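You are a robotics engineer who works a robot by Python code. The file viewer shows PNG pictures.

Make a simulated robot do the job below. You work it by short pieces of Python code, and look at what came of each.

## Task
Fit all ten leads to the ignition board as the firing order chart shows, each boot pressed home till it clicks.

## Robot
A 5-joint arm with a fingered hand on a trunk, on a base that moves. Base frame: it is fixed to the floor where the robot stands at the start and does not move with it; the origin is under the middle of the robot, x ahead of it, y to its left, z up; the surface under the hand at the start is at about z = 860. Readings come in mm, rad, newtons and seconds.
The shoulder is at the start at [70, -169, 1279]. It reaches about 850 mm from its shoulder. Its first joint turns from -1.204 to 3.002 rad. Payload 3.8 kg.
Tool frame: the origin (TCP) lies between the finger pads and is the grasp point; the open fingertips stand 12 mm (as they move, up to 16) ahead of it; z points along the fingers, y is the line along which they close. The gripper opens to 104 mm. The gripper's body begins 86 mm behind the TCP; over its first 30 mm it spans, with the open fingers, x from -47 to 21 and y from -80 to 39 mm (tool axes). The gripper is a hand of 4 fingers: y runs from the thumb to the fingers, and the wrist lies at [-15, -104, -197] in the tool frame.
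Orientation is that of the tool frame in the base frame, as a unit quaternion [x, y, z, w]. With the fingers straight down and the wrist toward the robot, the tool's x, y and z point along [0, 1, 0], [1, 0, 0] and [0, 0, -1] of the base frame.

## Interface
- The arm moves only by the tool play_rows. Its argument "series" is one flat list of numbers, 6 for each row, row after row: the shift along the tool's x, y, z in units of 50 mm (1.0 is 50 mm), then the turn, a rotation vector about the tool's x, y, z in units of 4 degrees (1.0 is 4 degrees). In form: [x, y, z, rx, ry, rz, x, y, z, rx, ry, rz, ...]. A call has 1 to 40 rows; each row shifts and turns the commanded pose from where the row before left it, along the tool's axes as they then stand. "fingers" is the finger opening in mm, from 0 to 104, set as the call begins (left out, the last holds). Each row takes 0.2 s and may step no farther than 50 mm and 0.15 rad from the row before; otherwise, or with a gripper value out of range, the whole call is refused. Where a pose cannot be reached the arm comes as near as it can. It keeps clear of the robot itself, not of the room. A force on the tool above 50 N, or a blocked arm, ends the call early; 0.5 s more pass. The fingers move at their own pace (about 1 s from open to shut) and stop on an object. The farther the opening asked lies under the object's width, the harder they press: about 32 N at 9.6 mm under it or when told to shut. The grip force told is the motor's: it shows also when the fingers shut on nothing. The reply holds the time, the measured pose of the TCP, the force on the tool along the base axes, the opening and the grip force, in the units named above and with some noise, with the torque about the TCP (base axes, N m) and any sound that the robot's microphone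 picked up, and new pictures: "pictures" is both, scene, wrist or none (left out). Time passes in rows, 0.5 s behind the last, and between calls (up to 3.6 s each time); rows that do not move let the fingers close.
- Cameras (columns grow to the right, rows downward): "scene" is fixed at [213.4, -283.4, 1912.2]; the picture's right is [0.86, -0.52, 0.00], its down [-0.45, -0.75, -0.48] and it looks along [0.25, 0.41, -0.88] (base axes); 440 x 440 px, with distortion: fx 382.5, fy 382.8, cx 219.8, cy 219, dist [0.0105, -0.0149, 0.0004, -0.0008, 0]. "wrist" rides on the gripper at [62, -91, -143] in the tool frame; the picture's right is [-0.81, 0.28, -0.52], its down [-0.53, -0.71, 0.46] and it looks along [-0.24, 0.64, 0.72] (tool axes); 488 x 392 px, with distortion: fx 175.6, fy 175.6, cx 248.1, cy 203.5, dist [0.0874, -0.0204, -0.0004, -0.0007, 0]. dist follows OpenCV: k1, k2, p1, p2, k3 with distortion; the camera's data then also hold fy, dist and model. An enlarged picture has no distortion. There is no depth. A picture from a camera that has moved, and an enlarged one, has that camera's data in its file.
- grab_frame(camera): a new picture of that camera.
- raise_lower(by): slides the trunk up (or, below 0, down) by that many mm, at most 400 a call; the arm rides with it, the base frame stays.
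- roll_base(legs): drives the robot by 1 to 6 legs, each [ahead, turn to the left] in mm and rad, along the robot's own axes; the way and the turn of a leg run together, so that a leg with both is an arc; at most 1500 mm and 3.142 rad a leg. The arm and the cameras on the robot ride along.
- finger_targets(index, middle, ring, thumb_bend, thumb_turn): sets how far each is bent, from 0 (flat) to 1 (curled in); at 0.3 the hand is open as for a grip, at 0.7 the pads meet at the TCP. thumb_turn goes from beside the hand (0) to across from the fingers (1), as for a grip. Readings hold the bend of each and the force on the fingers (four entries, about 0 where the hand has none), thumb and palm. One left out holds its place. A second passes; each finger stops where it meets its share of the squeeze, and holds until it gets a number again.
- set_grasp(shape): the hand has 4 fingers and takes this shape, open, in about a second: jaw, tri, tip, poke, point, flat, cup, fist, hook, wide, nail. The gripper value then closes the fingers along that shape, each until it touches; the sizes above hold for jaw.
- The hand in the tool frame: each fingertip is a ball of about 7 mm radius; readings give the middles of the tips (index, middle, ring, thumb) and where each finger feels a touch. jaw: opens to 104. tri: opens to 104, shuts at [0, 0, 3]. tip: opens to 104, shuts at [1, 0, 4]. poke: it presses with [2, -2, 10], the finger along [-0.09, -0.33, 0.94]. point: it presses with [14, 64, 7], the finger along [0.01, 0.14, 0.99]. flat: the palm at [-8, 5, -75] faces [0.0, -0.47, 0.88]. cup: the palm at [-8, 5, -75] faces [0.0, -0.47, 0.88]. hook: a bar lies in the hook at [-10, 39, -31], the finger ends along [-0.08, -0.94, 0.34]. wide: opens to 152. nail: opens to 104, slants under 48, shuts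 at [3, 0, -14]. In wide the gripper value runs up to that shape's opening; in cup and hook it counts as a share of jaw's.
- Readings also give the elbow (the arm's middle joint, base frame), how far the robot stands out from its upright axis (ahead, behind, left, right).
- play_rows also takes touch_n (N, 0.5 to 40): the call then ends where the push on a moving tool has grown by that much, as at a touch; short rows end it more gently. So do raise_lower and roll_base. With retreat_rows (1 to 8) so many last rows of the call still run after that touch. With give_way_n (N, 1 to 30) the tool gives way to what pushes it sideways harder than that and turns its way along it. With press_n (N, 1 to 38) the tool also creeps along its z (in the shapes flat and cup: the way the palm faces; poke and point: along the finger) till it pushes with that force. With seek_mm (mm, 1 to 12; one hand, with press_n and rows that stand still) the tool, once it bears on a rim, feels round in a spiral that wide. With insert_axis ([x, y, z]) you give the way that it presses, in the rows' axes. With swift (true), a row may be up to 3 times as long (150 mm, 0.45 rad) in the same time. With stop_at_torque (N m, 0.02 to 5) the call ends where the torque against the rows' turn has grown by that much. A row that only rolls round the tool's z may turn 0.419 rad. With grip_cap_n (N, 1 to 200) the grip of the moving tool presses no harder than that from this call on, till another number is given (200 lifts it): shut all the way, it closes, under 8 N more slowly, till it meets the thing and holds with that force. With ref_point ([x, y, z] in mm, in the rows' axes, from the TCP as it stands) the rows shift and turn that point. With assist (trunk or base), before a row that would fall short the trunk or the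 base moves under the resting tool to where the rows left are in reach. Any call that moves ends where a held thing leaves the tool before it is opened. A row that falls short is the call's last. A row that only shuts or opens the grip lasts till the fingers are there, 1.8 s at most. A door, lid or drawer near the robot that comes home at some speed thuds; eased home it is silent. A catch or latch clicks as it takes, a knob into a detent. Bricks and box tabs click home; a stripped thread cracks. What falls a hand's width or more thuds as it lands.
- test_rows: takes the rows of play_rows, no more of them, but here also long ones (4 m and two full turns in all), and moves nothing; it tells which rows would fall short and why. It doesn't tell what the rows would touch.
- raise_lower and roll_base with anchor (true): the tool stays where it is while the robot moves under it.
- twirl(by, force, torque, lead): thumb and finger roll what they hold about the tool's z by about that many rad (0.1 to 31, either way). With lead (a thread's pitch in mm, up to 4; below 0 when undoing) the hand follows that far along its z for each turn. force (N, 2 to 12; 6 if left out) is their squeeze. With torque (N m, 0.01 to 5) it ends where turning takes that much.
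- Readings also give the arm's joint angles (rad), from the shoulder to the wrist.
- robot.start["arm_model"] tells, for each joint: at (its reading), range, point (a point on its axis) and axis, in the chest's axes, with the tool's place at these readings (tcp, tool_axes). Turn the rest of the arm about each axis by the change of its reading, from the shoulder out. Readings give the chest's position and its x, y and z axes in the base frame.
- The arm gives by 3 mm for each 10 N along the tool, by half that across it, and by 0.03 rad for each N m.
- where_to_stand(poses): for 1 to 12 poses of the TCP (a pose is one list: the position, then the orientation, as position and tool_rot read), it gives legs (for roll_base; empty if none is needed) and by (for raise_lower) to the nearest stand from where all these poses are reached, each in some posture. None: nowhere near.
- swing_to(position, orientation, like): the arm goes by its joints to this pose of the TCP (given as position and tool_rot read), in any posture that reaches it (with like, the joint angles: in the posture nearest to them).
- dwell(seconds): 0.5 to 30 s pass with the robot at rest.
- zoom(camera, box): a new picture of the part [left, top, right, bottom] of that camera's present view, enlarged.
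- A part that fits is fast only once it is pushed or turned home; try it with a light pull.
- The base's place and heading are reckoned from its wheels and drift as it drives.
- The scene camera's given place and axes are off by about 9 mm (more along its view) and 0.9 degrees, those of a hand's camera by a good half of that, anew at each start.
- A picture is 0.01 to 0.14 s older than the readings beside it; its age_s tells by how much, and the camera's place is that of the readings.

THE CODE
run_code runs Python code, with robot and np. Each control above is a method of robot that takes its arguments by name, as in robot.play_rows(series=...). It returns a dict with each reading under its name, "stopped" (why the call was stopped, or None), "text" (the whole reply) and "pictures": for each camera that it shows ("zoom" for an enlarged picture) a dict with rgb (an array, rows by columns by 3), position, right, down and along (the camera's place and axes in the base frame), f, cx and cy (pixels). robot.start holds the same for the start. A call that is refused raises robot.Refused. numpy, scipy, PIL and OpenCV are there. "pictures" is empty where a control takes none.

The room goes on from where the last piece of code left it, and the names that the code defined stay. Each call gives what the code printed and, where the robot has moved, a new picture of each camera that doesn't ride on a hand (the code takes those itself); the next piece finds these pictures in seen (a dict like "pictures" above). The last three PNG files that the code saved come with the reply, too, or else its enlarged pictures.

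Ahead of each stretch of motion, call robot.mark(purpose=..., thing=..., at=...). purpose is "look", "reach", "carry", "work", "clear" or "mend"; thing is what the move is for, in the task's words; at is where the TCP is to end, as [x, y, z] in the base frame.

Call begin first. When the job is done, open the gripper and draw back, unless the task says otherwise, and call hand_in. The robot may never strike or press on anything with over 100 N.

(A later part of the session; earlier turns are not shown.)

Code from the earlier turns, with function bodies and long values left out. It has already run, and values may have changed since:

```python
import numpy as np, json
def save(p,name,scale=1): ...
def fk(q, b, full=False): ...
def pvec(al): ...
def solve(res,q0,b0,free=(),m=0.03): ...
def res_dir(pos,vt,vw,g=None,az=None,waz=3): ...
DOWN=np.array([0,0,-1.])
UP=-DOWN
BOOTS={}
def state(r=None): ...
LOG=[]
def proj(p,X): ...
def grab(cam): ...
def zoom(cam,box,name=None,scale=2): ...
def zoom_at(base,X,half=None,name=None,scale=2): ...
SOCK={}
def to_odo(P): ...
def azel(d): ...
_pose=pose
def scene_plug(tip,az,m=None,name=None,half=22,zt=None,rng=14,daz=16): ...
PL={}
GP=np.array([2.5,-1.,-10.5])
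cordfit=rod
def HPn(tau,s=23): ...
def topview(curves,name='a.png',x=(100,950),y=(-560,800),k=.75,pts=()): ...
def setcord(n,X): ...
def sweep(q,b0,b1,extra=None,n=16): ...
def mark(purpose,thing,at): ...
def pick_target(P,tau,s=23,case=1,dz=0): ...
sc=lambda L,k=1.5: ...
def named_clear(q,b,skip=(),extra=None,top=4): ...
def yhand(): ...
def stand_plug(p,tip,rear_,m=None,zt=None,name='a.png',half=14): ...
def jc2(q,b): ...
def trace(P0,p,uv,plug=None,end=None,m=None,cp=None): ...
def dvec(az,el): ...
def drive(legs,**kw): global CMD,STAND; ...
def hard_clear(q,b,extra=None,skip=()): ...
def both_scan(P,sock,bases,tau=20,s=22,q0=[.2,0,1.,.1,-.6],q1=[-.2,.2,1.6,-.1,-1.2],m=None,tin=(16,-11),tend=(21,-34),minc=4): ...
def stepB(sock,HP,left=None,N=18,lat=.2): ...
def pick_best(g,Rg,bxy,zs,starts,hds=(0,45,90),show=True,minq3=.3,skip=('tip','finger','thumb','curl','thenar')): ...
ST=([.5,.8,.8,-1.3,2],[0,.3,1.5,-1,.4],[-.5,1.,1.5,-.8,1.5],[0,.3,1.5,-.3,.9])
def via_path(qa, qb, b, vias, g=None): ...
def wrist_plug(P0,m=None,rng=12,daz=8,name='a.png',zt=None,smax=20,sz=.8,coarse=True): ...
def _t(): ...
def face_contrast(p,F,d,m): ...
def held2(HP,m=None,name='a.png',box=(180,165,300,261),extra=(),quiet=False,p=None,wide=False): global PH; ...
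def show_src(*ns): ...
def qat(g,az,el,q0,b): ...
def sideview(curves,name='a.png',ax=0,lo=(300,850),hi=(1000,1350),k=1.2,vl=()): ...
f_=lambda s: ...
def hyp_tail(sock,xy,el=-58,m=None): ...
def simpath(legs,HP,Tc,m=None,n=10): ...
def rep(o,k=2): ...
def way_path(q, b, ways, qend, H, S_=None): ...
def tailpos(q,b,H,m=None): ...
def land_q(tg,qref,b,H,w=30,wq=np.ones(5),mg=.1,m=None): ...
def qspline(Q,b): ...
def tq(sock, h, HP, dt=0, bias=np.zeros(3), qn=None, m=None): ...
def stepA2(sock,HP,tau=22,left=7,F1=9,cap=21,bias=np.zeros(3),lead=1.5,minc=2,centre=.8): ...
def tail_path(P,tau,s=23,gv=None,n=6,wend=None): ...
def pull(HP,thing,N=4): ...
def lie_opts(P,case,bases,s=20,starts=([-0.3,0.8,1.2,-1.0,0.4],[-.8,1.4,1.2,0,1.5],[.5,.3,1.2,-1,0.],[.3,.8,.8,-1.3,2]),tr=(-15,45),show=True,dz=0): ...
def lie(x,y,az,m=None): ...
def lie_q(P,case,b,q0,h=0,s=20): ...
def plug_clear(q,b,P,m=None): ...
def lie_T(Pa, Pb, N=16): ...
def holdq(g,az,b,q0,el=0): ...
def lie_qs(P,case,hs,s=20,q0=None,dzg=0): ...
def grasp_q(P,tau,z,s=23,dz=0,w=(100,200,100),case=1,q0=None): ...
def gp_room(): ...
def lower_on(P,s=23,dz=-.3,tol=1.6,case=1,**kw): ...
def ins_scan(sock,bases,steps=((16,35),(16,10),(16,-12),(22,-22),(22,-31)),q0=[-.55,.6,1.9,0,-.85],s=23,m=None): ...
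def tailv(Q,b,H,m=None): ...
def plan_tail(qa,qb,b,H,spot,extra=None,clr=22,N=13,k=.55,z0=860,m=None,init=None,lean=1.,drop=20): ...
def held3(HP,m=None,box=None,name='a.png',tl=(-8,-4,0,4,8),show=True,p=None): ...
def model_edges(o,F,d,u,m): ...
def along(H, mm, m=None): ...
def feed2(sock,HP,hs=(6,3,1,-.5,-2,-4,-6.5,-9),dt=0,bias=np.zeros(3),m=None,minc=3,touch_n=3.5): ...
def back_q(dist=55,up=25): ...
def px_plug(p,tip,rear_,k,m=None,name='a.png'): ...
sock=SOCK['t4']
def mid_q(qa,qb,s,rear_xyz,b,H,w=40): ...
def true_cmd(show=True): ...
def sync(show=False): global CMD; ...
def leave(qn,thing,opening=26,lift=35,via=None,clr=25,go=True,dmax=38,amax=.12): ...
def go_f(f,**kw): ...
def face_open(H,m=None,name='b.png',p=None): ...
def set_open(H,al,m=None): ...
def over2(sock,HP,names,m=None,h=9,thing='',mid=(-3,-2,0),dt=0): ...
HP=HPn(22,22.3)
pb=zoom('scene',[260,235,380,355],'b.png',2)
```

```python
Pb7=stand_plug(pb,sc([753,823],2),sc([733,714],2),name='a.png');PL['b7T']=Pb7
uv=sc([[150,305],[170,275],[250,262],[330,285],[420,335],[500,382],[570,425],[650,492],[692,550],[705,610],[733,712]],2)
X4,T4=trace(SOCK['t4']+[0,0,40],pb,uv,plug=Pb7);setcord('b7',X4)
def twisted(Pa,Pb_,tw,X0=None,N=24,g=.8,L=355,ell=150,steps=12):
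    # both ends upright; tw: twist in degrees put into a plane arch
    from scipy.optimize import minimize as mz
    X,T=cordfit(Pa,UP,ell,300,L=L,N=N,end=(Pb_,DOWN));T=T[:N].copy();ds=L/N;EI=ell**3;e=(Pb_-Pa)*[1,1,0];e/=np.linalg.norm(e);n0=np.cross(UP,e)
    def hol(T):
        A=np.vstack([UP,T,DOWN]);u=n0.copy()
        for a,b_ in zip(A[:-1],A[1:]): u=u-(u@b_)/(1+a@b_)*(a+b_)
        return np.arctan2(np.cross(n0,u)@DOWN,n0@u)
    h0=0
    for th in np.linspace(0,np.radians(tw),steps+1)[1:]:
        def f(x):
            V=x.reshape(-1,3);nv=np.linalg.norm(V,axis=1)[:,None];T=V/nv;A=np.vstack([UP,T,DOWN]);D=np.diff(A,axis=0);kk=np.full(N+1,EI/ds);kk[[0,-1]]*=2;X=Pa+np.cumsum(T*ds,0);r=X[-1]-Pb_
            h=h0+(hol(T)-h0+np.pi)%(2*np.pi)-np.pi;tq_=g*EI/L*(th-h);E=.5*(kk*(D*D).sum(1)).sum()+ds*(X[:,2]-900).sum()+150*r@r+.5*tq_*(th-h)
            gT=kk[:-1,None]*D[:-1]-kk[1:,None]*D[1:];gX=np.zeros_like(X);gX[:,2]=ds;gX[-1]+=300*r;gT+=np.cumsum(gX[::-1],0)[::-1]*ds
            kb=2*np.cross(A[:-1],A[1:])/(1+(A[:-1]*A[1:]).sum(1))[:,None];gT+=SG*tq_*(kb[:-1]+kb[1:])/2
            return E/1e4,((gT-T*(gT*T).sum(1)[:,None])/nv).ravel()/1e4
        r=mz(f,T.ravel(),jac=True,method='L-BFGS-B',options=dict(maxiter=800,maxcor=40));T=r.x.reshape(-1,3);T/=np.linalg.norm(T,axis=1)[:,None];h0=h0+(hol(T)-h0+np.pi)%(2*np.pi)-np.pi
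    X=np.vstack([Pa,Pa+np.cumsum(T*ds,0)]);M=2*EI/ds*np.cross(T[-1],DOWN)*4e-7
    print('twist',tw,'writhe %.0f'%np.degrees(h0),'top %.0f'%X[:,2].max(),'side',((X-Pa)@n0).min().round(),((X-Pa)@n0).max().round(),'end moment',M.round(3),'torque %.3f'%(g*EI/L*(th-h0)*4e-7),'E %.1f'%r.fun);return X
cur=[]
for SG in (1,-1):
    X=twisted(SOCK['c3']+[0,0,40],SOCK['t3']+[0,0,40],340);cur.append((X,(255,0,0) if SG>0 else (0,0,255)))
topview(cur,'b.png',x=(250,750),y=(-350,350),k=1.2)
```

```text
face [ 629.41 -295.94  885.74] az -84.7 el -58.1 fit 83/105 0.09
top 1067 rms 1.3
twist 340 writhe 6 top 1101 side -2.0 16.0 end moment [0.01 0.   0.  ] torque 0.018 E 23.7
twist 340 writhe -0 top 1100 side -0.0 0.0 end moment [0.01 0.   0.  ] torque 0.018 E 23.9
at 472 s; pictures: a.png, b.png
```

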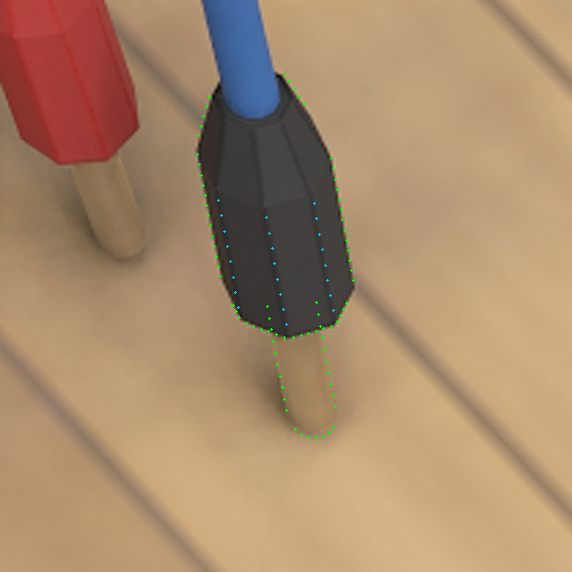

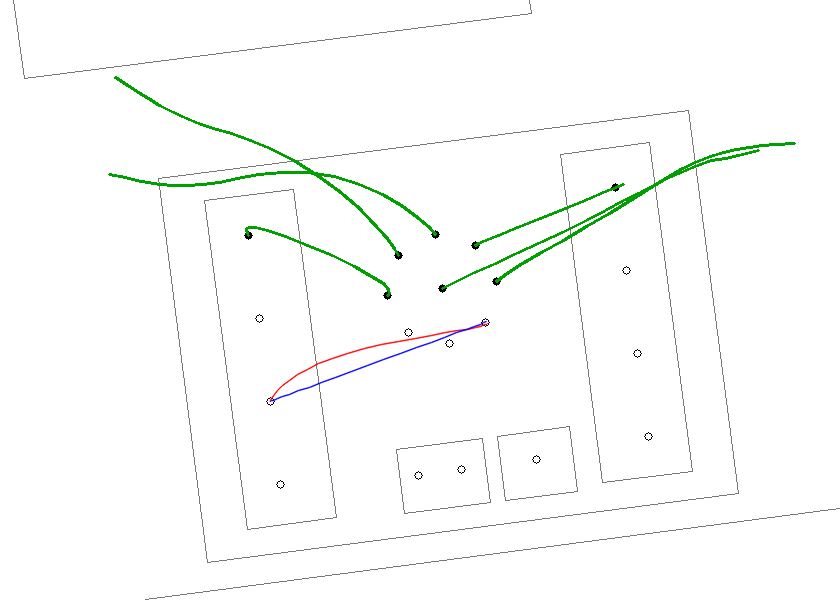

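```python
for n_,xy,az in (('L4',(292.7,576.9),-172),('L5',(279.9,630.1),-170),('L6',(235.6,687.5),-173)):
    tp=np.r_[xy,863]+dvec(az,0)*30;PL[n_],_=scene_plug(tp,az)
for xy in ((-11,0),(-20,70)):
    print('== stand',xy)
    for n_ in ('L4','L5','L6'):
        print(n_);lie_opts(PL[n_],1,[(*xy,hd,z) for hd in (95,100,105,110) for z in (1200,1240,1280)],23,tr=(18,25),starts=([-0.83,1.69,1.56,0.22,2.05],))
    print('t5');ins_scan(SOCK['t5'],[(*xy,hd,z) for hd in (25,35,45) for z in (1400,1460)],q0=[-.5,.3,1.9,-.2,-1.])
    print('t3');ins_scan(SOCK['t3'],[(*xy,hd,z) for hd in (25,35,42) for z in (1400,1460)],q0=[-.5,.3,1.9,-.2,-1.])
```

```text
face [292.76 576.79 867.51] az -172.6 score 0.93 fit 89/98 0.10
face [279.99 629.93 867.47] az -170.2 score 0.92 fit 91/98 0.10
face [235.58 687.53 867.45] az -172.8 score 0.93 fit 95/100 0.13
== stand (-11, 0)
L4
   0 hd 105 z 1200 [-0.81  1.78  1.51  0.28  2.17] tau 23 e 0.0 [(29, 'palm', 'table'), (160, 'elbow', 'cordL7')]
   1 hd 110 z 1240 [-0.82  1.63  1.43  0.31  2.08] tau 24 e 0.0 [(28, 'palm', 'table'), (168, 'elbow', 'cordL7')]
L5
L6
t5
xy [-11   0] hd 25 z 1400 [-0.43  0.07  2.02 -0.32 -1.27] zaz [-12, -12, -12, -14, -14] [22, 20, 15, 14, 14] ('tip', 'boott7') sv75
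xy [-11   0] hd 25 z 1460 [-0.4   0.05  1.79 -0.12 -1.28] zaz [-12, -12, -13, -14, -14] [22, 20, 15, 14, 14] ('tip', 'boott7') sv75
xy [-11   0] hd 35 z 1400 [-0.6   0.52  2.01 -0.11 -0.89] zaz [30, 18, 12, 7, 6] [19, 23, 21, 22, 14] ('tip', 'cap') sv61
xy [-11   0] hd 35 z 1460 [-0.53  0.35  1.8   0.01 -1.02] zaz [10, 7, 4, 1, 1] [30, 27, 21, 20, 14] ('tip', 'cap') sv70
xy [-11   0] hd 45 z 1400 [-0.81  1.01  1.75  0.55 -0.67] zaz [66, 57, 48, 46, 42] [5, -1, -3, -2, 1] ('tip', 'boottc') sv78
xy [-11   0] hd 45 z 1460 [-0.69  0.67  1.68  0.35 -0.81] zaz [43, 35, 29, 25, 23] [11, 11, 10, 13, 14] ('tip', 'boottc') sv70
t3
xy [-11   0] hd 25 z 1400 [-0.52  0.4   2.01 -0.21 -0.97] zaz [4, -1, -4, -8, -9] [30, 24, 16, 13, 13] ('tip', 'boottc') sv66
xy [-11   0] hd 25 z 1460 [-0.46  0.28  1.79 -0.05 -1.07] zaz [-5, -7, -8, -11, -11] [26, 20, 13, 12, 11] ('tip', 'boottc') sv72
xy [-11   0] hd 35 z 1400 [-0.74  0.93  1.81  0.38 -0.67] zaz [50, 41, 32, 28, 25] [8, 16, 12, 14, 14] ('tip', 'cordb7') sv67
xy [-11   0] hd 35 z 1460 [-0.63  0.61  1.71  0.24 -0.83] zaz [28, 20, 14, 10, 9] [24, 23, 19, 20, 14] ('tip', 'cap') sv68
xy [-11   0] hd 42 z 1400 [-0.84  1.1   1.59  0.78 -0.66] zaz [67, 58, 50, 49, 45] [-1, 4, 6, 7, 8] ('tip', 'cordb7') sv95
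xy [-11   0] hd 42 z 1460 [-0.73  0.79  1.57  0.55 -0.75] zaz [46, 38, 31, 28, 26] [11, 17, 13, 14, 14] ('tip', 'cordb7') sv74
== stand (-20, 70)
L4
L5
L6
   0 hd 110 z 1200 [-0.82  1.83  1.53  0.16  2.24] tau 20 e 0.0 [(32, 'palm', 'table'), (269, 'upper', 'bankL')]
t5
xy [-20  70] hd 25 z 1400 [-0.52  0.43  2.01 -0.19 -0.95] zaz [6, 0, -3, -8, -8] [29, 25, 18, 17, 14] ('tip', 'cap') sv65
xy [-20  70] hd 25 z 1460 [-0.47  0.3   1.78 -0.04 -1.05] zaz [-4, -6, -8, -11, -11] [25, 22, 17, 15, 14] ('tip', 'cap') sv71
xy [-20  70] hd 35 z 1400 [-0.75  0.95  1.78  0.41 -0.66] zaz [51, 41, 33, 30, 26] [9, 6, 7, 9, 12] ('tip', 'cordred') sv69
xy [-20  70] hd 35 z 1460 [-0.63  0.63  1.69  0.27 -0.81] zaz [28, 21, 15, 11, 9] [20, 21, 20, 21, 14] ('tip', 'cap') sv68
xy [-20  70] hd 45 z 1400 [-0.88  1.13  1.49  0.94 -0.68] zaz [72, 64, 56, 55, 52] [3, -3, -7, -8, -6] ('tip', 'boottc') sv99
xy [-20  70] hd 45 z 1460 [-0.77  0.84  1.47  0.71 -0.74] zaz [52, 44, 38, 35, 32] [9, 5, 4, 5, 7] ('tip', 'boottc') sv78
t3
xy [-20  70] hd 25 z 1400 [-0.64  0.81  1.86  0.17 -0.68] zaz [31, 22, 14, 8, 5] [22, 22, 19, 21, 14] ('tip', 'cap') sv57
xy [-20  70] hd 25 z 1460 [-0.54  0.55  1.7   0.13 -0.85] zaz [10, 3, -1, -5, -6] [31, 26, 18, 16, 14] ('tip', 'cap') sv66
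xy [-20  70] hd 35 z 1400 [-0.8   1.1   1.53  0.8  -0.63] zaz [56, 48, 41, 39, 36] [4, 11, 9, 10, 11] ('tip', 'cordb7') sv94
xy [-20  70] hd 35 z 1460 [-0.7   0.81  1.51  0.58 -0.71] zaz [37, 29, 23, 20, 18] [18, 19, 16, 17, 14] ('tip', 'cap') sv73
xy [-20  70] hd 42 z 1400 [-0.88  1.15  1.35  1.09 -0.68] zaz [68, 60, 53, 52, 50] [-2, 3, 5, 5, 6] ('tip', 'cordb7') sv98
xy [-20  70] hd 42 z 1460 [-0.77  0.89  1.33  0.87 -0.71] zaz [49, 42, 36, 34, 31] [9, 15, 11, 12, 13] ('tip', 'cordb7') sv80
at 472 s; pictures: 1270_zoom.png, 1271_zoom.png, 1272_zoom.png
```

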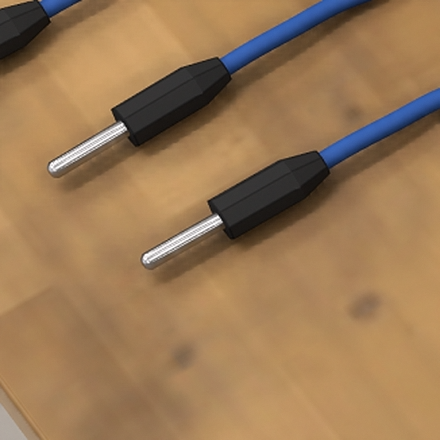

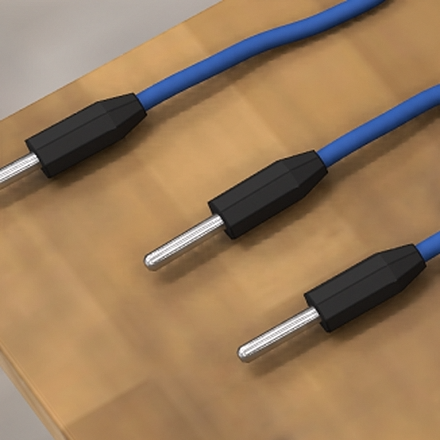

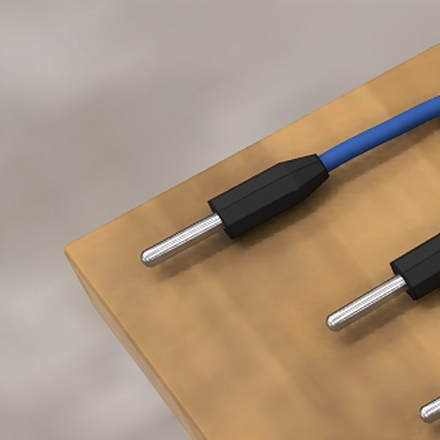

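```python
for xy in ((-11,0),(-20,80)):
    print('== stand',xy)
    for n_ in ('L4','L5','L6'):
        print(n_);g,Rg=pick_target(PL[n_],21,23);pick_best(g,Rg,xy,(1180,1240,1300,1360),([-0.83,1.69,1.56,0.22,2.05],[0,.4,1.6,-1,0.]),hds=(100,))
    print('tail5');both_scan(hyp_tail(SOCK['t5'],(440,300),-55),SOCK['c5'],[(*xy,hd,z) for hd in (45,55,65,75) for z in (1340,1400,1460)],q0=[-.2,0.1,1.6,-.1,-.6],q1=[-.5,.4,1.8,-.1,-1.],minc=5)
    print('tail3');both_scan(hyp_tail(SOCK['c3'],(390,380),-62),SOCK['c3'],[(*xy,hd,z) for hd in (55,65,75) for z in (1340,1400,1460)],q0=[-.2,0.1,1.6,-.1,-.6],q1=[-.5,.4,1.8,-.1,-1.],minc=5)
```

```text
== stand (-11, 0)
L4
   z 1180 hd 102 [-0.8   1.88  1.56  0.24  2.21] sv46 [(31, 'palm', 'table'), (162, 'elbow', 'cordL7')]
   z 1240 hd 109 [-0.84  1.67  1.47  0.24  2.08] sv44 [(31, 'palm', 'table'), (174, 'elbow', 'cordL7')]
   z 1300 hd 118 [-0.85  1.43  1.32  0.29  1.95] sv46 [(31, 'palm', 'table'), (192, 'elbow', 'cordL7')]
   z 1360 hd 128 [-0.81  1.18  1.07  0.42  1.83] sv47 [(31, 'palm', 'table'), (223, 'elbow', 'cordL7')]
L5
   z 1180 hd 110 [-0.81  1.83  1.37  0.37  2.22] sv56 [(31, 'palm', 'table'), (204, 'elbow', 'cordL7')]
   z 1240 hd 117 [-0.84  1.61  1.26  0.38  2.1 ] sv53 [(31, 'palm', 'table'), (220, 'elbow', 'cordL7')]
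   z 1300 hd 127 [-0.84  1.37  1.08  0.46  1.97] sv51 [(31, 'palm', 'table'), (244, 'elbow', 'cordL7')]
   z 1360 hd 140 [-0.76  1.07  0.66  0.69  1.85] sv50 [(31, 'palm', 'table'), (257, 'wrist', 'chart')]
L6
   z 1180 hd 117 [-0.83  1.81  1.28  0.33  2.33] sv55 [(31, 'palm', 'table'), (244, 'upper', 'bankL')]
   z 1240 hd 125 [-0.84  1.58  1.17  0.35  2.2 ] sv49 [(31, 'palm', 'table'), (277, 'elbow', 'cordL7')]
   z 1300 hd 135 [-0.82  1.33  0.95  0.45  2.08] sv44 [(31, 'palm', 'table'), (291, 'wrist', 'chart')]
tail5
tail3
== stand (-20, 80)
L4
   z 1180 hd 93 [-0.78  1.92  1.77  0.14  2.13] sv37 [(31, 'palm', 'table'), (167, 'elbow', 'cordL7')]
   z 1240 hd 100 [-0.84  1.71  1.69  0.13  1.99] sv35 [(31, 'palm', 'table'), (177, 'elbow', 'cordL7')]
   z 1300 hd 108 [-0.87  1.47  1.56  0.17  1.85] sv41 [(31, 'palm', 'table'), (189, 'elbow', 'cordL7')]
   z 1360 hd 117 [-0.86  1.22  1.36  0.27  1.73] sv48 [(31, 'palm', 'table'), (212, 'elbow', 'cordL7')]
L5
   z 1180 hd 100 [-0.79  1.89  1.62  0.24  2.16] sv44 [(31, 'palm', 'table'), (209, 'elbow', 'cordL7')]
   z 1240 hd 107 [-0.84  1.68  1.54  0.23  2.03] sv43 [(31, 'palm', 'table'), (221, 'elbow', 'cordL7')]
   z 1300 hd 115 [-0.86  1.44  1.4   0.28  1.9 ] sv47 [(31, 'palm', 'table'), (237, 'elbow', 'cordL7')]
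   z 1360 hd 125 [-0.84  1.19  1.17  0.39  1.77] sv50 [(31, 'palm', 'table'), (258, 'wrist', 'chart')]
L6
   z 1180 hd 107 [-0.8   1.89  1.58  0.17  2.28] sv42 [(31, 'palm', 'table'), (253, 'upper', 'bankL')]
   z 1240 hd 114 [-0.84  1.67  1.49  0.16  2.14] sv39 [(31, 'palm', 'table'), (275, 'elbow', 'cordL7')]
   z 1300 hd 122 [-0.84  1.43  1.34  0.21  2.01] sv39 [(31, 'palm', 'table'), (288, 'elbow', 'cordL7')]
   z 1360 hd 131 [-0.8   1.18  1.11  0.34  1.88] sv41 [(31, 'palm', 'table'), (294, 'wrist', 'chart')]
tail5
tail3
at 472 s; pictures: none, as the robot has not moved
```

```python
def grip_opts(P,bases,tau=20,s=23,starts=([-.2,0.1,1.6,-.1,-.6],[0.3,0,1.6,-.5,-.3],[-.6,.8,1.6,.3,0],[-.6,1.2,1.5,-1,1.2]),minc=0,case=1):
    F,d,u=P;out=[]
    for bb in bases:
        b_=np.array([bb[0],bb[1],np.radians(bb[2]),bb[3]]);got=[]
        for q0 in starts:
            q_,_,e=solve(res_dir(to_odo(F-d*s),pvec(90-tau)*[case,1,1],d,g=GP),q0,b_,m=.04)
            if e<1 and all(np.abs(q_-x).max()>.1 for x in got):
                got.append(q_);c=named_clear(q_,b_,(),None,2)
                if c[0][0]>=minc: out.append((q_,b_));print('  ',len(out)-1,np.round(bb),q_,'z',np.round(azel(fk(q_,b_)[1][:,2])),'sv%.0f'%jc2(q_,b_),c)
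    return out
for xy in ((-11,0),(-20,80)):
    print('== stand',xy)
    print('tail5');grip_opts(hyp_tail(SOCK['t5'],(450,305),-55),[(*xy,hd,z) for hd in (45,60,75,90) for z in (1280,1370,1460)],minc=-8)
    print('tail3');grip_opts(hyp_tail(SOCK['c3'],(400,390),-60),[(*xy,hd,z) for hd in (45,60,75,90) for z in (1280,1370,1460)],minc=-8)
```

```text
== stand (-11, 0)
tail5
   0 [ -11    0   60 1370] [ 0.91  0.23  0.28 -1.97  1.22] z [-166.  -31.] sv7 [(17, 'finger', 'table'), (42, 'finger', 'plate')]
   1 [ -11    0   75 1460] [ 0.5   0.38  0.7  -1.84  1.19] z [-145.  -43.] sv31 [(23, 'tip', 'table'), (53, 'tip', 'plate')]
   2 [ -11    0   90 1460] [ 0.01  0.55  1.29 -1.85  1.28] z [-108.  -53.] sv40 [(33, 'tip', 'table'), (69, 'tip', 'plate')]
tail3
   0 [ -11    0   75 1370] [ 0.97  0.3   0.13 -1.92  1.34] z [-157.  -34.] sv5 [(24, 'tip', 'table'), (138, 'finger', 'plate')]
   1 [ -11    0   90 1460] [ 0.58  0.44  0.48 -1.81  1.3 ] z [-134.  -43.] sv13 [(29, 'tip', 'table'), (149, 'tip', 'plate')]
== stand (-20, 80)
tail5
   0 [ -20   80   75 1460] [ 0.13  0.45  1.23 -1.92  1.17] z [-131.  -48.] sv48 [(27, 'tip', 'table'), (59, 'tip', 'plate')]
   1 [ -20   80   90 1460] [-0.31  0.61  1.55 -1.79  1.37] z [-95. -55.] sv45 [(36, 'tip', 'table'), (74, 'tip', 'plate')]
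tail3
   0 [ -20   80   75 1460] [ 0.58  0.32  0.55 -1.9   1.29] z [-148.  -38.] sv23 [(26, 'tip', 'table'), (143, 'tip', 'plate')]
at 472 s; pictures: none, as the robot has not moved
```

```python
for xy in ((-11,0),(-20,80)):
    print('== stand',xy)
    print('tail5');grip_opts(hyp_tail(SOCK['t5'],(450,305),-55),[(*xy,hd,z) for hd in (30,45,60,75,90) for z in (1120,1200,1280,1360)],minc=-60,starts=([-.2,0.,1.6,-.1,-.6],[0.3,-.1,1.2,0,-.6],[-.5,.4,1.8,0,-.3]))
print(PL['L3t'],ST if 'ST' in globals() else '')
for l in LOG[-400:]:
    pass
print(type(LOG[0]),len(LOG))
```

```text
== stand (-11, 0)
tail5
   0 [ -11    0   45 1280] [-0.24 -0.15  1.81  0.09 -1.01] z [ 13. -18.] sv73 [(-32, 'cam', 'table'), (-31, 'wrist', 'bankL')]
   1 [ -11    0   45 1360] [-0.18 -0.1   1.47  0.39 -0.97] z [ 14. -18.] sv67 [(-33, 'cam', 'table'), (-33, 'wrist', 'bankL')]
   2 [ -11    0   75 1120] [-0.56  1.41  1.39  1.58 -0.88] z [116.  13.] sv102 [(-37, 'upper', 'cordred'), (-35, 'fore', 'cordL2')]
   3 [ -11    0   90 1200] [-0.83  1.31  1.08  1.8  -1.21] z [124.  11.] sv84 [(-29, 'cam', 'table'), (-25, 'upper', 'cordL7')]
== stand (-20, 80)
tail5
   0 [ -20   80   45 1200] [-0.4   0.28  2.11  0.08 -0.7 ] z [ 24. -11.] sv52 [(-59, 'wrist', 'bankL'), (-35, 'cam', 'plate')]
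   1 [ -20   80   45 1280] [-0.38  0.16  1.87  0.25 -0.77] z [ 20. -13.] sv73 [(-47, 'wrist', 'bankL'), (-31, 'cam', 'table')]
   2 [ -20   80   45 1360] [-0.31  0.1   1.54  0.48 -0.81] z [ 18. -15.] sv68 [(-42, 'wrist', 'bankL'), (-34, 'cam', 'table')]
   3 [ -20   80   75 1200] [-0.7   1.19  1.25  1.68 -1.  ] z [104.  15.] sv97 [(-55, 'cuff', 'bankL'), (-45, 'wrist', 'plate')]
(array([601.41, 286.85, 882.78]), array([-0.13,  0.66, -0.74]), array([ 0.98,  0.18, -0.01])) ([0.5, 0.8, 0.8, -1.3, 2], [0, 0.3, 1.5, -1, 0.4], [-0.5, 1.0, 1.5, -0.8, 1.5], [0, 0.3, 1.5, -0.3, 0.9])
<class 'dict'> 192
at 472 s; pictures: none, as the robot has not moved
```

```python
for l in LOG:
    if 175<l['time_s']<275: 
        q_,b_=state(l);t,R=_pose(l);print('%.0f'%l['time_s'],t.round(),q_,b_[:2].round(),'hd %.0f z %.0f'%(np.degrees(b_[2]),b_[3]),'z',np.round(azel(R[:,2])),'gap',l['finger_gap'])
```

```text
178 [ 337.  538. 1098.] [-0.83  1.69  1.56  0.22  2.05] [1. 1.] hd 106 z 1478 z [-173.  -68.] gap 30.3
181 [337. 540. 895.] [-0.83  1.69  1.56  0.22  2.05] [0. 3.] hd 105 z 1274 z [-173.  -68.] gap 30.3
181 [352. 530. 885.] [-0.84  1.64  1.54  0.22  2.03] [2. 2.] hd 105 z 1276 z [-175.  -68.] gap 26.1
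182 [350. 531. 855.] [-0.84  1.64  1.54  0.21  2.03] [0. 2.] hd 105 z 1247 z [-175.  -68.] gap 24.9
184 [350. 531. 855.] [-0.84  1.64  1.54  0.21  2.03] [0. 2.] hd 105 z 1247 z [-175.  -68.] gap 9.3
187 [ 352.  530. 1087.] [-0.84  1.64  1.54  0.21  2.02] [-0. -0.] hd 105 z 1478 z [-175.  -68.] gap 9.3
192 [ 219.  468. 1058.] [-0.68  0.88  1.83  0.33 -0.71] [-0.  1.] hd 105 z 1480 z [ 93. -19.] gap 9.2
201 [ 513.   56. 1058.] [-0.68  0.88  1.82  0.34 -0.72] [-1.  1.] hd 47 z 1479 z [ 35. -18.] gap 8.8
203 [ 514.   26. 1011.] [-0.65  0.72  1.64  0.47 -0.82] [-1.  1.] hd 47 z 1480 z [ 29. -16.] gap 8.9
205 [513.  28. 988.] [-0.61  0.62  1.59  0.43 -0.87] [ 0. -0.] hd 47 z 1478 z [ 24. -17.] gap 8.9
207 [514.  28. 980.] [-0.6   0.6   1.61  0.36 -0.84] [ 0. -1.] hd 47 z 1478 z [ 22. -19.] gap 9.7
210 [515.  26. 975.] [-0.58  0.58  1.57  0.39 -0.84] [-2. -0.] hd 47 z 1477 z [ 21. -19.] gap 9.3
211 [515.  26. 974.] [-0.58  0.58  1.57  0.41 -0.84] [-1.  0.] hd 47 z 1478 z [ 21. -19.] gap 9.2
212 [515.  24. 969.] [-0.57  0.57  1.54  0.43 -0.84] [-2.  0.] hd 47 z 1477 z [ 21. -19.] gap 8.9
214 [515.  26. 964.] [-0.56  0.55  1.52  0.43 -0.86] [-2.  1.] hd 47 z 1479 z [ 20. -19.] gap 8.9
215 [514.  25. 965.] [-0.57  0.56  1.55  0.41 -0.86] [2. 2.] hd 47 z 1477 z [ 20. -19.] gap 8.2
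220 [506. 339. 921.] [ 0.11 -0.06  1.11  0.08 -0.5 ] [0. 1.] hd 47 z 1478 z [ 25. -48.] gap 29.7
221 [547. 268. 921.] [ 0.11 -0.06  1.11  0.08 -0.51] [0. 2.] hd 39 z 1479 z [ 18. -48.] gap 29.7
222 [573. 276. 893.] [ 0.26 -0.04  0.79  0.24 -0.48] [1. 2.] hd 39 z 1478 z [ 17. -48.] gap 29.7
222 [574. 276. 894.] [ 0.26 -0.04  0.78  0.25 -0.46] [1. 2.] hd 39 z 1478 z [ 18. -48.] gap 29.7
225 [574. 276. 893.] [ 0.26 -0.04  0.78  0.25 -0.46] [0. 2.] hd 39 z 1478 z [ 18. -48.] gap 9.8
226 [573. 275. 910.] [ 0.21 -0.04  0.93  0.15 -0.47] [1. 2.] hd 39 z 1478 z [ 18. -48.] gap 9.2
227 [573. 275. 902.] [ 0.24 -0.04  0.85  0.2  -0.47] [1. 2.] hd 39 z 1478 z [ 18. -48.] gap 6.5
228 [573. 275. 902.] [ 0.24 -0.04  0.85  0.2  -0.47] [0. 2.] hd 39 z 1478 z [ 18. -48.] gap 25.4
230 [549. 267. 934.] [ 0.09 -0.06  1.18  0.02 -0.49] [1. 2.] hd 39 z 1478 z [ 18. -48.] gap 25.4
232 [548. 266. 935.] [ 0.09 -0.06  1.19  0.02 -0.49] [0. 2.] hd 39 z 1478 z [ 18. -48.] gap 25.4
233 [515. 318. 951.] [ 0.1  -0.18  1.2   0.02 -0.65] [1. 2.] hd 39 z 1478 z [ 20. -46.] gap 25.4
234 [573. 193. 952.] [ 0.09 -0.18  1.2   0.02 -0.65] [0. 2.] hd 26 z 1478 z [  7. -46.] gap 25.4
236 [576. 183. 937.] [ 0.05 -0.18  1.41 -0.15 -0.65] [-2.  1.] hd 26 z 1420 z [  6. -46.] gap 27.8
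240 [574. 187. 959.] [ 0.06 -0.18  1.34 -0.08 -0.65] [0. 1.] hd 26 z 1458 z [  6. -46.] gap 25.5
242 [538. 275. 960.] [ 0.06 -0.18  1.34 -0.08 -0.65] [1. 0.] hd 35 z 1458 z [ 15. -46.] gap 25.4
244 [538. 275. 928.] [ 0.06 -0.18  1.33 -0.08 -0.65] [1. 0.] hd 35 z 1429 z [ 15. -46.] gap 25.4
252 [557. 373. 928.] [ 0.06 -0.18  1.33 -0.08 -0.65] [-28. 231.] hd 22 z 1429 z [  2. -46.] gap 25.4
254 [599. 268. 913.] [ 0.07  0.04  1.26  0.03 -0.56] [-28. 231.] hd 22 z 1429 z [ -6. -41.] gap 25.2
255 [620. 265. 895.] [ 0.15  0.05  1.1   0.1  -0.54] [-28. 230.] hd 22 z 1429 z [ -6. -42.] gap 25.2
257 [620. 265. 894.] [ 0.15  0.05  1.1   0.1  -0.54] [-28. 231.] hd 22 z 1429 z [ -7. -42.] gap 9.0
260 [ 565.  134. 1013.] [-0.23  0.36  1.83 -0.28 -1.01] [-28. 231.] hd 22 z 1429 z [-18. -18.] gap 9.3
261 [568. 136. 984.] [-0.2   0.31  1.75 -0.28 -1.05] [-29. 230.] hd 22 z 1429 z [-20. -20.] gap 9.3
263 [569. 136. 962.] [-0.18  0.29  1.66 -0.21 -1.07] [-30. 230.] hd 22 z 1429 z [-19. -20.] gap 9.0
264 [569. 136. 952.] [-0.16  0.28  1.67 -0.32 -0.99] [-30. 232.] hd 22 z 1428 z [-23. -26.] gap 9.0
266 [568. 137. 940.] [-0.15  0.27  1.61 -0.27 -1.  ] [-30. 232.] hd 22 z 1430 z [-23. -26.] gap 9.1
268 [568. 138. 941.] [-0.15  0.27  1.63 -0.3  -1.01] [-30. 230.] hd 22 z 1428 z [-23. -27.] gap 9.4
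269 [567. 138. 941.] [-0.15  0.27  1.64 -0.31 -1.01] [-28. 230.] hd 22 z 1430 z [-23. -27.] gap 8.8
272 [405.  85. 999.] [-0.78  0.84  2.16 -0.25 -0.46] [-29. 229.] hd 22 z 1430 z [ -5. -39.] gap 28.3
at 472 s; pictures: none, as the robot has not moved
```

```python
import itertools
def best_grip(P,xy,hds,zs,tau=20,s=23,starts=([.1,0.1,1.2,0,-.5],[-.4,.3,1.8,-.2,-.3]),top=3,case=1):
    F,d,u=P;out=[]
    for hd,z in itertools.product(hds,zs):
        b_=np.array([*xy,np.radians(hd),z])
        for q0 in starts:
            q_,_,e=solve(res_dir(to_odo(F-d*s),pvec(90-tau)*[case,1,1],d,g=GP),q0,b_,m=.06)
            if e<1: out.append((hard_clear(q_,b_),hd,z,q_,b_));break
    out.sort(key=lambda x:-x[0][0])
    for c,hd,z,q_,b_ in out[:top]: print('     hd',hd,'z',z,q_,'z',np.round(azel(fk(q_,b_)[1][:,2])),'sv%.0f'%jc2(q_,b_),c)
    return out
for nm_,so,xy_t,el in (('t5 az95','t5',(448,298),-55),('t5 az110','t5',(374,281),-55),('c3 az90','c3',(416,370),-65),('c3 az110','c3',(335,350),-66)):
    Ph=hyp_tail(SOCK[so],xy_t,el)
    for xy in ((-28,231),(-60,330)):
        print(nm_,xy);best_grip(Ph,xy,range(5,70,8),(1330,1400,1470),top=2)
```

```text
t5 az95 (-28, 231)
     hd 21 z 1330 [-0.38 -0.11  1.93 -0.15 -0.85] z [-10. -34.] sv75 (17, 'cam', 'table')
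     hd 21 z 1400 [-0.33 -0.08  1.65  0.1  -0.82] z [ -9. -34.] sv72 (15, 'cam', 'table')
t5 az95 (-60, 330)
     hd 69 z 1400 [-0.84  0.92  1.96 -1.56  1.49] z [-86. -55.] sv39 (38, 'tip', 'table')
     hd 69 z 1470 [-0.62  0.72  1.66 -1.47  1.32] z [-101.  -54.] sv47 (35, 'tip', 'table')
t5 az110 (-28, 231)
     hd 21 z 1400 [-0.51 -0.14  1.89 -0.15 -0.85] z [-14. -44.] sv75 (27, 'tip', 'table')
     hd 21 z 1470 [-0.42 -0.1   1.57  0.09 -0.81] z [-13. -44.] sv72 (27, 'tip', 'table')
t5 az110 (-60, 330)
     hd 5 z 1470 [-0.29 -0.12  1.59 -0.23 -0.87] z [-33. -51.] sv78 (33, 'tip', 'table')
     hd 69 z 1400 [-0.93  0.85  2.1  -1.6   1.41] z [-95. -53.] sv47 (33, 'tip', 'table')
c3 az90 (-28, 231)
     hd 29 z 1470 [-0.25 -0.13  1.24  0.49 -1.08] z [ -5. -24.] sv61 (-1, 'cam', 'table')
     hd 37 z 1330 [-0.49  0.02  1.91  0.14 -0.98] z [  5. -20.] sv73 (-14, 'cam', 'table')
c3 az90 (-60, 330)
     hd 21 z 1330 [-0.4  -0.07  1.95 -0.12 -0.99] z [-13. -28.] sv75 (10, 'cam', 'table')
     hd 21 z 1400 [-0.35 -0.05  1.66  0.12 -0.98] z [-13. -28.] sv72 (9, 'cam', 'table')
c3 az110 (-28, 231)
     hd 37 z 1400 [-0.62 -0.13  1.83  0.17 -1.04] z [ -0. -30.] sv73 (31, 'tip', 'table')
     hd 37 z 1470 [-0.51 -0.08  1.49  0.41 -1.01] z [  2. -30.] sv67 (30, 'tip', 'table')
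c3 az110 (-60, 330)
     hd 21 z 1400 [-0.56 -0.11  1.9  -0.07 -1.02] z [-17. -36.] sv74 (34, 'tip', 'table')
     hd 21 z 1470 [-0.47 -0.08  1.58  0.16 -0.99] z [-16. -36.] sv71 (34, 'tip', 'table')
at 472 s; pictures: none, as the robot has not moved
```

```python
for xy in ((-28,231),):
    for n_ in ('L4','L5','L6'):
        print(n_);g,Rg=pick_target(PL[n_],21,23);pick_best(g,Rg,xy,(1240,1300,1360,1420),([-0.83,1.5,1.8,0.,1.8],),hds=(90,))
    for so,hds in (('t5',(10,15,21)),('t3',(10,15,21)),('c5',(18,24,30)),('c3',(20,28,36))):
        print(so);ins_scan(SOCK[so],[(*xy,hd,z) for hd in hds for z in (1400,1465)],q0=[-.5,.5,1.8,0,-.9],steps=((14,35),(14,10),(14,-9),(24,-22),(26,-31)))
```

```text
L4
   z 1240 hd 83 [-0.88  1.74  1.99  0.02  1.8 ] sv23 [(31, 'palm', 'table'), (181, 'elbow', 'cordL7')]
   z 1300 hd 91 [-0.94  1.49  1.86  0.05  1.64] sv34 [(31, 'palm', 'table'), (191, 'elbow', 'cordL7')]
   z 1360 hd 101 [-0.96  1.22  1.68  0.14  1.51] sv52 [(31, 'palm', 'table'), (212, 'elbow', 'cordL7')]
   z 1420 hd 111 [-0.93  0.97  1.42  0.29  1.4 ] sv60 [(31, 'palm', 'table'), (248, 'elbow', 'cordL7')]
L5
   z 1240 hd 90 [-0.87  1.74  1.9   0.06  1.85] sv27 [(31, 'palm', 'table'), (228, 'elbow', 'cordL7')]
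   z 1300 hd 98 [-0.92  1.49  1.78  0.09  1.7 ] sv36 [(31, 'palm', 'table'), (238, 'elbow', 'cordL7')]
   z 1360 hd 107 [-0.93  1.23  1.59  0.18  1.57] sv52 [(31, 'palm', 'table'), (257, 'elbow', 'cordL7')]
   z 1420 hd 117 [-0.9   0.98  1.33  0.33  1.46] sv57 [(31, 'palm', 'table'), (258, 'fore', 'chart')]
L6
   z 1240 hd 97 [-0.85  1.71  1.92 -0.07  1.97] sv17 [(31, 'palm', 'table'), (281, 'elbow', 'cordL7')]
   z 1300 hd 105 [-0.88  1.45  1.79 -0.03  1.81] sv26 [(31, 'palm', 'table'), (285, 'elbow', 'cordL7')]
   z 1360 hd 113 [-0.88  1.2   1.61  0.06  1.67] sv41 [(31, 'palm', 'table'), (295, 'fore', 'chart')]
   z 1420 hd 122 [-0.84  0.97  1.36  0.2   1.55] sv49 [(31, 'palm', 'table'), (295, 'fore', 'chart')]
t5
xy [-28 231] hd 10 z 1400 [-0.4   0.52  1.93 -0.31 -0.78] zaz [-10, -15, -18, -26, -28] [23, 19, 13, 9, 8] ('tip', 'boott7') sv61
xy [-28 231] hd 10 z 1465 [-0.35  0.39  1.69 -0.14 -0.9 ] zaz [-20, -22, -23, -29, -30] [19, 16, 11, 8, 8] ('tip', 'boott7') sv70
xy [-28 231] hd 15 z 1400 [-0.54  0.78  1.87 -0.04 -0.58] zaz [14, 5, -1, -10, -14] [30, 27, 20, 16, 14] ('tip', 'boott7') sv49
xy [-28 231] hd 15 z 1465 [-0.44  0.54  1.67 -0.01 -0.76] zaz [-6, -10, -13, -20, -22] [25, 21, 15, 12, 11] ('tip', 'boott7') sv64
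xy [-28 231] hd 21 z 1400 [-0.69  1.05  1.65  0.46 -0.49] zaz [31, 23, 18, 13, 9] [18, 19, 18, 20, 15] ('tip', 'cap') sv69
xy [-28 231] hd 21 z 1465 [-0.56  0.73  1.59  0.25 -0.64] zaz [12, 5, 1, -5, -8] [31, 27, 20, 17, 14] ('tip', 'cap') sv63
t3
xy [-28 231] hd 10 z 1400 [-0.46  0.77  1.8  -0.1  -0.56] zaz [2, -6, -10, -21, -24] [29, 21, 12, 5, 3] ('tip', 'boottc') sv49
xy [-28 231] hd 10 z 1465 [-0.36  0.56  1.59 -0.02 -0.73] zaz [-15, -18, -21, -28, -30] [22, 13, 5, 1, 0] ('tip', 'boottc') sv63
xy [-28 231] hd 15 z 1400 [-0.6   1.    1.64  0.32 -0.45] zaz [17, 10, 5, -1, -5] [28, 26, 22, 18, 14] ('tip', 'cap') sv59
xy [-28 231] hd 15 z 1465 [-0.46  0.71  1.53  0.18 -0.62] zaz [0, -6, -10, -17, -20] [28, 21, 12, 8, 6] ('tip', 'boottc') sv60
xy [-28 231] hd 21 z 1400 [-0.69  1.12  1.41  0.74 -0.45] zaz [30, 23, 19, 16, 13] [23, 22, 18, 18, 14] ('tip', 'cap') sv85
xy [-28 231] hd 21 z 1465 [-0.57  0.85  1.39  0.49 -0.55] zaz [13, 7, 3, -2, -5] [30, 27, 20, 17, 14] ('tip', 'cap') sv65
c5
xy [-28 231] hd 18 z 1400 [-0.36  0.27  1.9  -0.33 -1.02] zaz [-15, -16, -16, -21, -22] [43, 18, -1, 12, 8] ('cam', 'bankL') sv73
xy [-28 231] hd 18 z 1465 [-0.31  0.21  1.64 -0.11 -1.08] zaz [-17, -18, -18, -22, -23] [43, 18, -1, 12, 8] ('cam', 'bankL') sv74
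xy [-28 231] hd 24 z 1400 [-0.47  0.49  1.89 -0.19 -0.82] zaz [5, 0, -3, -10, -12] [44, 23, 12, 12, 8] ('cam', 'bankL') sv64
xy [-28 231] hd 24 z 1465 [-0.4   0.36  1.64 -0.03 -0.93] zaz [-5, -7, -9, -14, -15] [46, 20, 1, 12, 8] ('cam', 'bankL') sv70
xy [-28 231] hd 30 z 1400 [-0.62  0.77  1.81  0.1  -0.64] zaz [29, 21, 15, 8, 4] [28, 19, -1, 12, 11] ('cam', 'coil') sv58
xy [-28 231] hd 30 z 1465 [-0.5   0.52  1.61  0.12 -0.8 ] zaz [10, 6, 3, -3, -5] [43, 19, 2, 20, 13] ('cam', 'coil') sv66
c3
xy [-28 231] hd 20 z 1400 [-0.61  0.38  2.01 -0.17 -0.95] zaz [3, -3, -6, -12, -14] [56, 50, 35, 23, 14] ('tip', 'bankL') sv68
xy [-28 231] hd 20 z 1465 [-0.53  0.26  1.75 -0.01 -1.05] zaz [-9, -11, -12, -16, -17] [67, 52, 35, 23, 14] ('tip', 'bankL') sv72
xy [-28 231] hd 28 z 1400 [-0.77  0.77  1.89  0.2  -0.72] zaz [36, 26, 19, 14, 10] [43, 18, 2, 20, 14] ('cam', 'coil') sv62
xy [-28 231] hd 28 z 1465 [-0.65  0.48  1.71  0.18 -0.88] zaz [13, 7, 4, -1, -3] [47, 32, 26, 23, 15] ('tip', 'bankL') sv69
xy [-28 231] hd 36 z 1400 [-0.9   1.01  1.68  0.64 -0.69] zaz [55, 46, 39, 37, 34] [26, 18, -1, 11, 7] ('cam', 'coil') sv87
xy [-28 231] hd 36 z 1465 [-0.76  0.67  1.59  0.45 -0.79] zaz [32, 25, 20, 16, 14] [43, 18, 1, 17, 14] ('cam', 'coil') sv71
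at 472 s; pictures: none, as the robot has not moved
```

```python
q,b=state();qb=back_q(60,30);xy=np.array([-28,231.]);dv=xy-b[:2];h1=np.arctan2(dv[1],dv[0]);b1=b.copy();b1[2]=h1;b2=b1.copy();b2[:2]=xy
print(np.degrees(h1),np.linalg.norm(dv),sweep(qb,b,b1,n=30),sweep(qb,b1,b2,n=30))
f=leave(qb,'tower 4 boot',opening=24,lift=25,go=False)
```

```text
95.75007660130508 433.17959324049417 ((32.2, 'tip', 'boott4'), np.float64(0.14)) ((61.5, 'cam', 'coil'), np.float64(0.0))
(((10.3, 'tip', 'boott4'), np.float64(0.0)), np.float64(0.37))
0.00 [508. -80. 971.]  [-0.58  0.58  1.66  0.21 -0.86] (0.9, 'curl', 'boott4')
0.20 [488. -93. 979.]  [-0.66  0.63  1.69  0.29 -0.8 ] (16.8, 'tip', 'boott4')
0.40 [485. -95. 980.]  [-0.67  0.63  1.7   0.29 -0.81] (19.2, 'tip', 'boott4')
0.60 [479. -99. 983.]  [-0.69  0.65  1.74  0.26 -0.82] (25.1, 'tip', 'boott4')
0.80 [ 468. -102.  989.]  [-0.73  0.67  1.79  0.23 -0.82] (31.2, 'tip', 'cap')
1.00 [ 455. -105.  997.]  [-0.78  0.7   1.85  0.2  -0.81] (39.8, 'tip', 'cap')
at 472 s; pictures: scene
```

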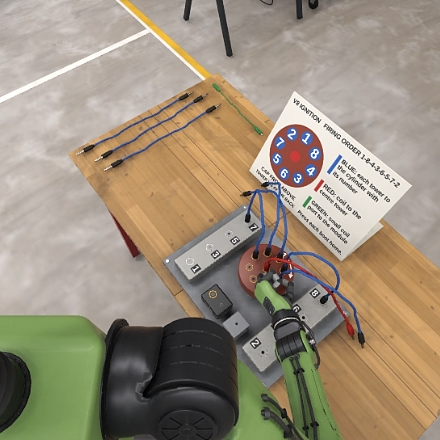

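```python
f=leave(qb,'tower 4 boot',opening=24,lift=25,dmax=25)
q,b=state();dv=xy-b[:2];h1=np.arctan2(dv[1],dv[0]);b2=np.r_[xy,h1,b[3]]
mark('reach','blue lead for tower 5',fk(q,b2)[0]);drive([[0,(h1-b[2])*1.012],[np.linalg.norm(dv),0]]);sync(True)
S1=grab('scene');w=grab('wrist');save(w,'a.png',2);print(proj(w,np.array([PL[n][0] for n in('L4','L5','L6')])))
```

```text
(((10.3, 'tip', 'boott4'), np.float64(0.0)), np.float64(0.37))
t474 pos[465.5 -96.4 994.7] q[-0.78  0.7   1.85  0.2  -0.82] b(15.2 -201.8 57.33 z1472.2) F[0.0, 0.7, -0.5] gap24.6 ff0.1  
   rows 5 err [-0.2 -0.8  1. ] [ 0.  -0.2 -0.1]
t479 pos[261.2 599.2 994.1] q[-0.78  0.7   1.85  0.2  -0.81] b(-27.1 238.0 95.64 z1472.1) F[1.2, 0.2, -0.1] gap24.6 ff0.1  
cmd-pose [-0.9  0.7 -0.6] [-0.06 -0.02 -0.15]
[[ 67.01 220.61]
 [122.33 229.54]
 [167.17 215.84]]
at 479 s; pictures: scene, a.png
```

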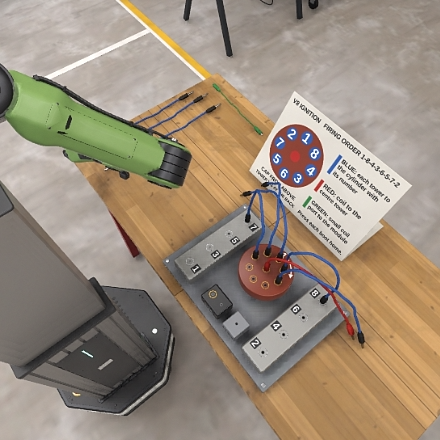

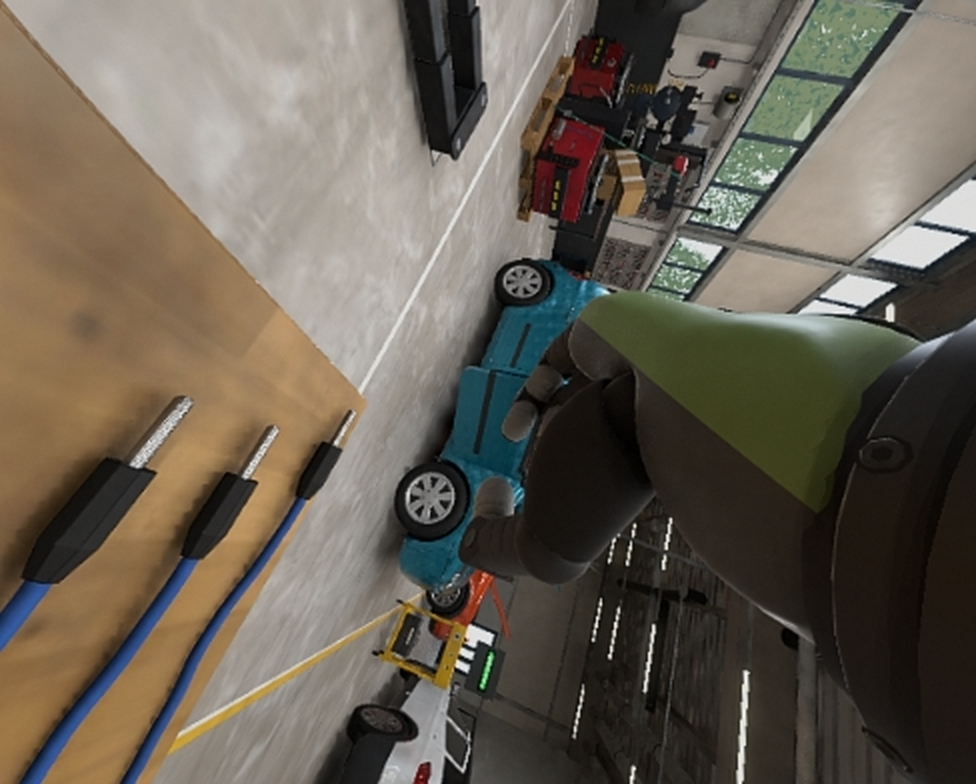

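```python
import time
show_src(['wrist_plug','restand','pick_target','pick_best','lie_opts','lie_q','lie_qs','grasp_q','lower_on','close','go_q','go_qs','safe_trunk','safe_turn','state','sync','locate'])
```

```text
None
at 479 s; pictures: none, as the robot has not moved
```

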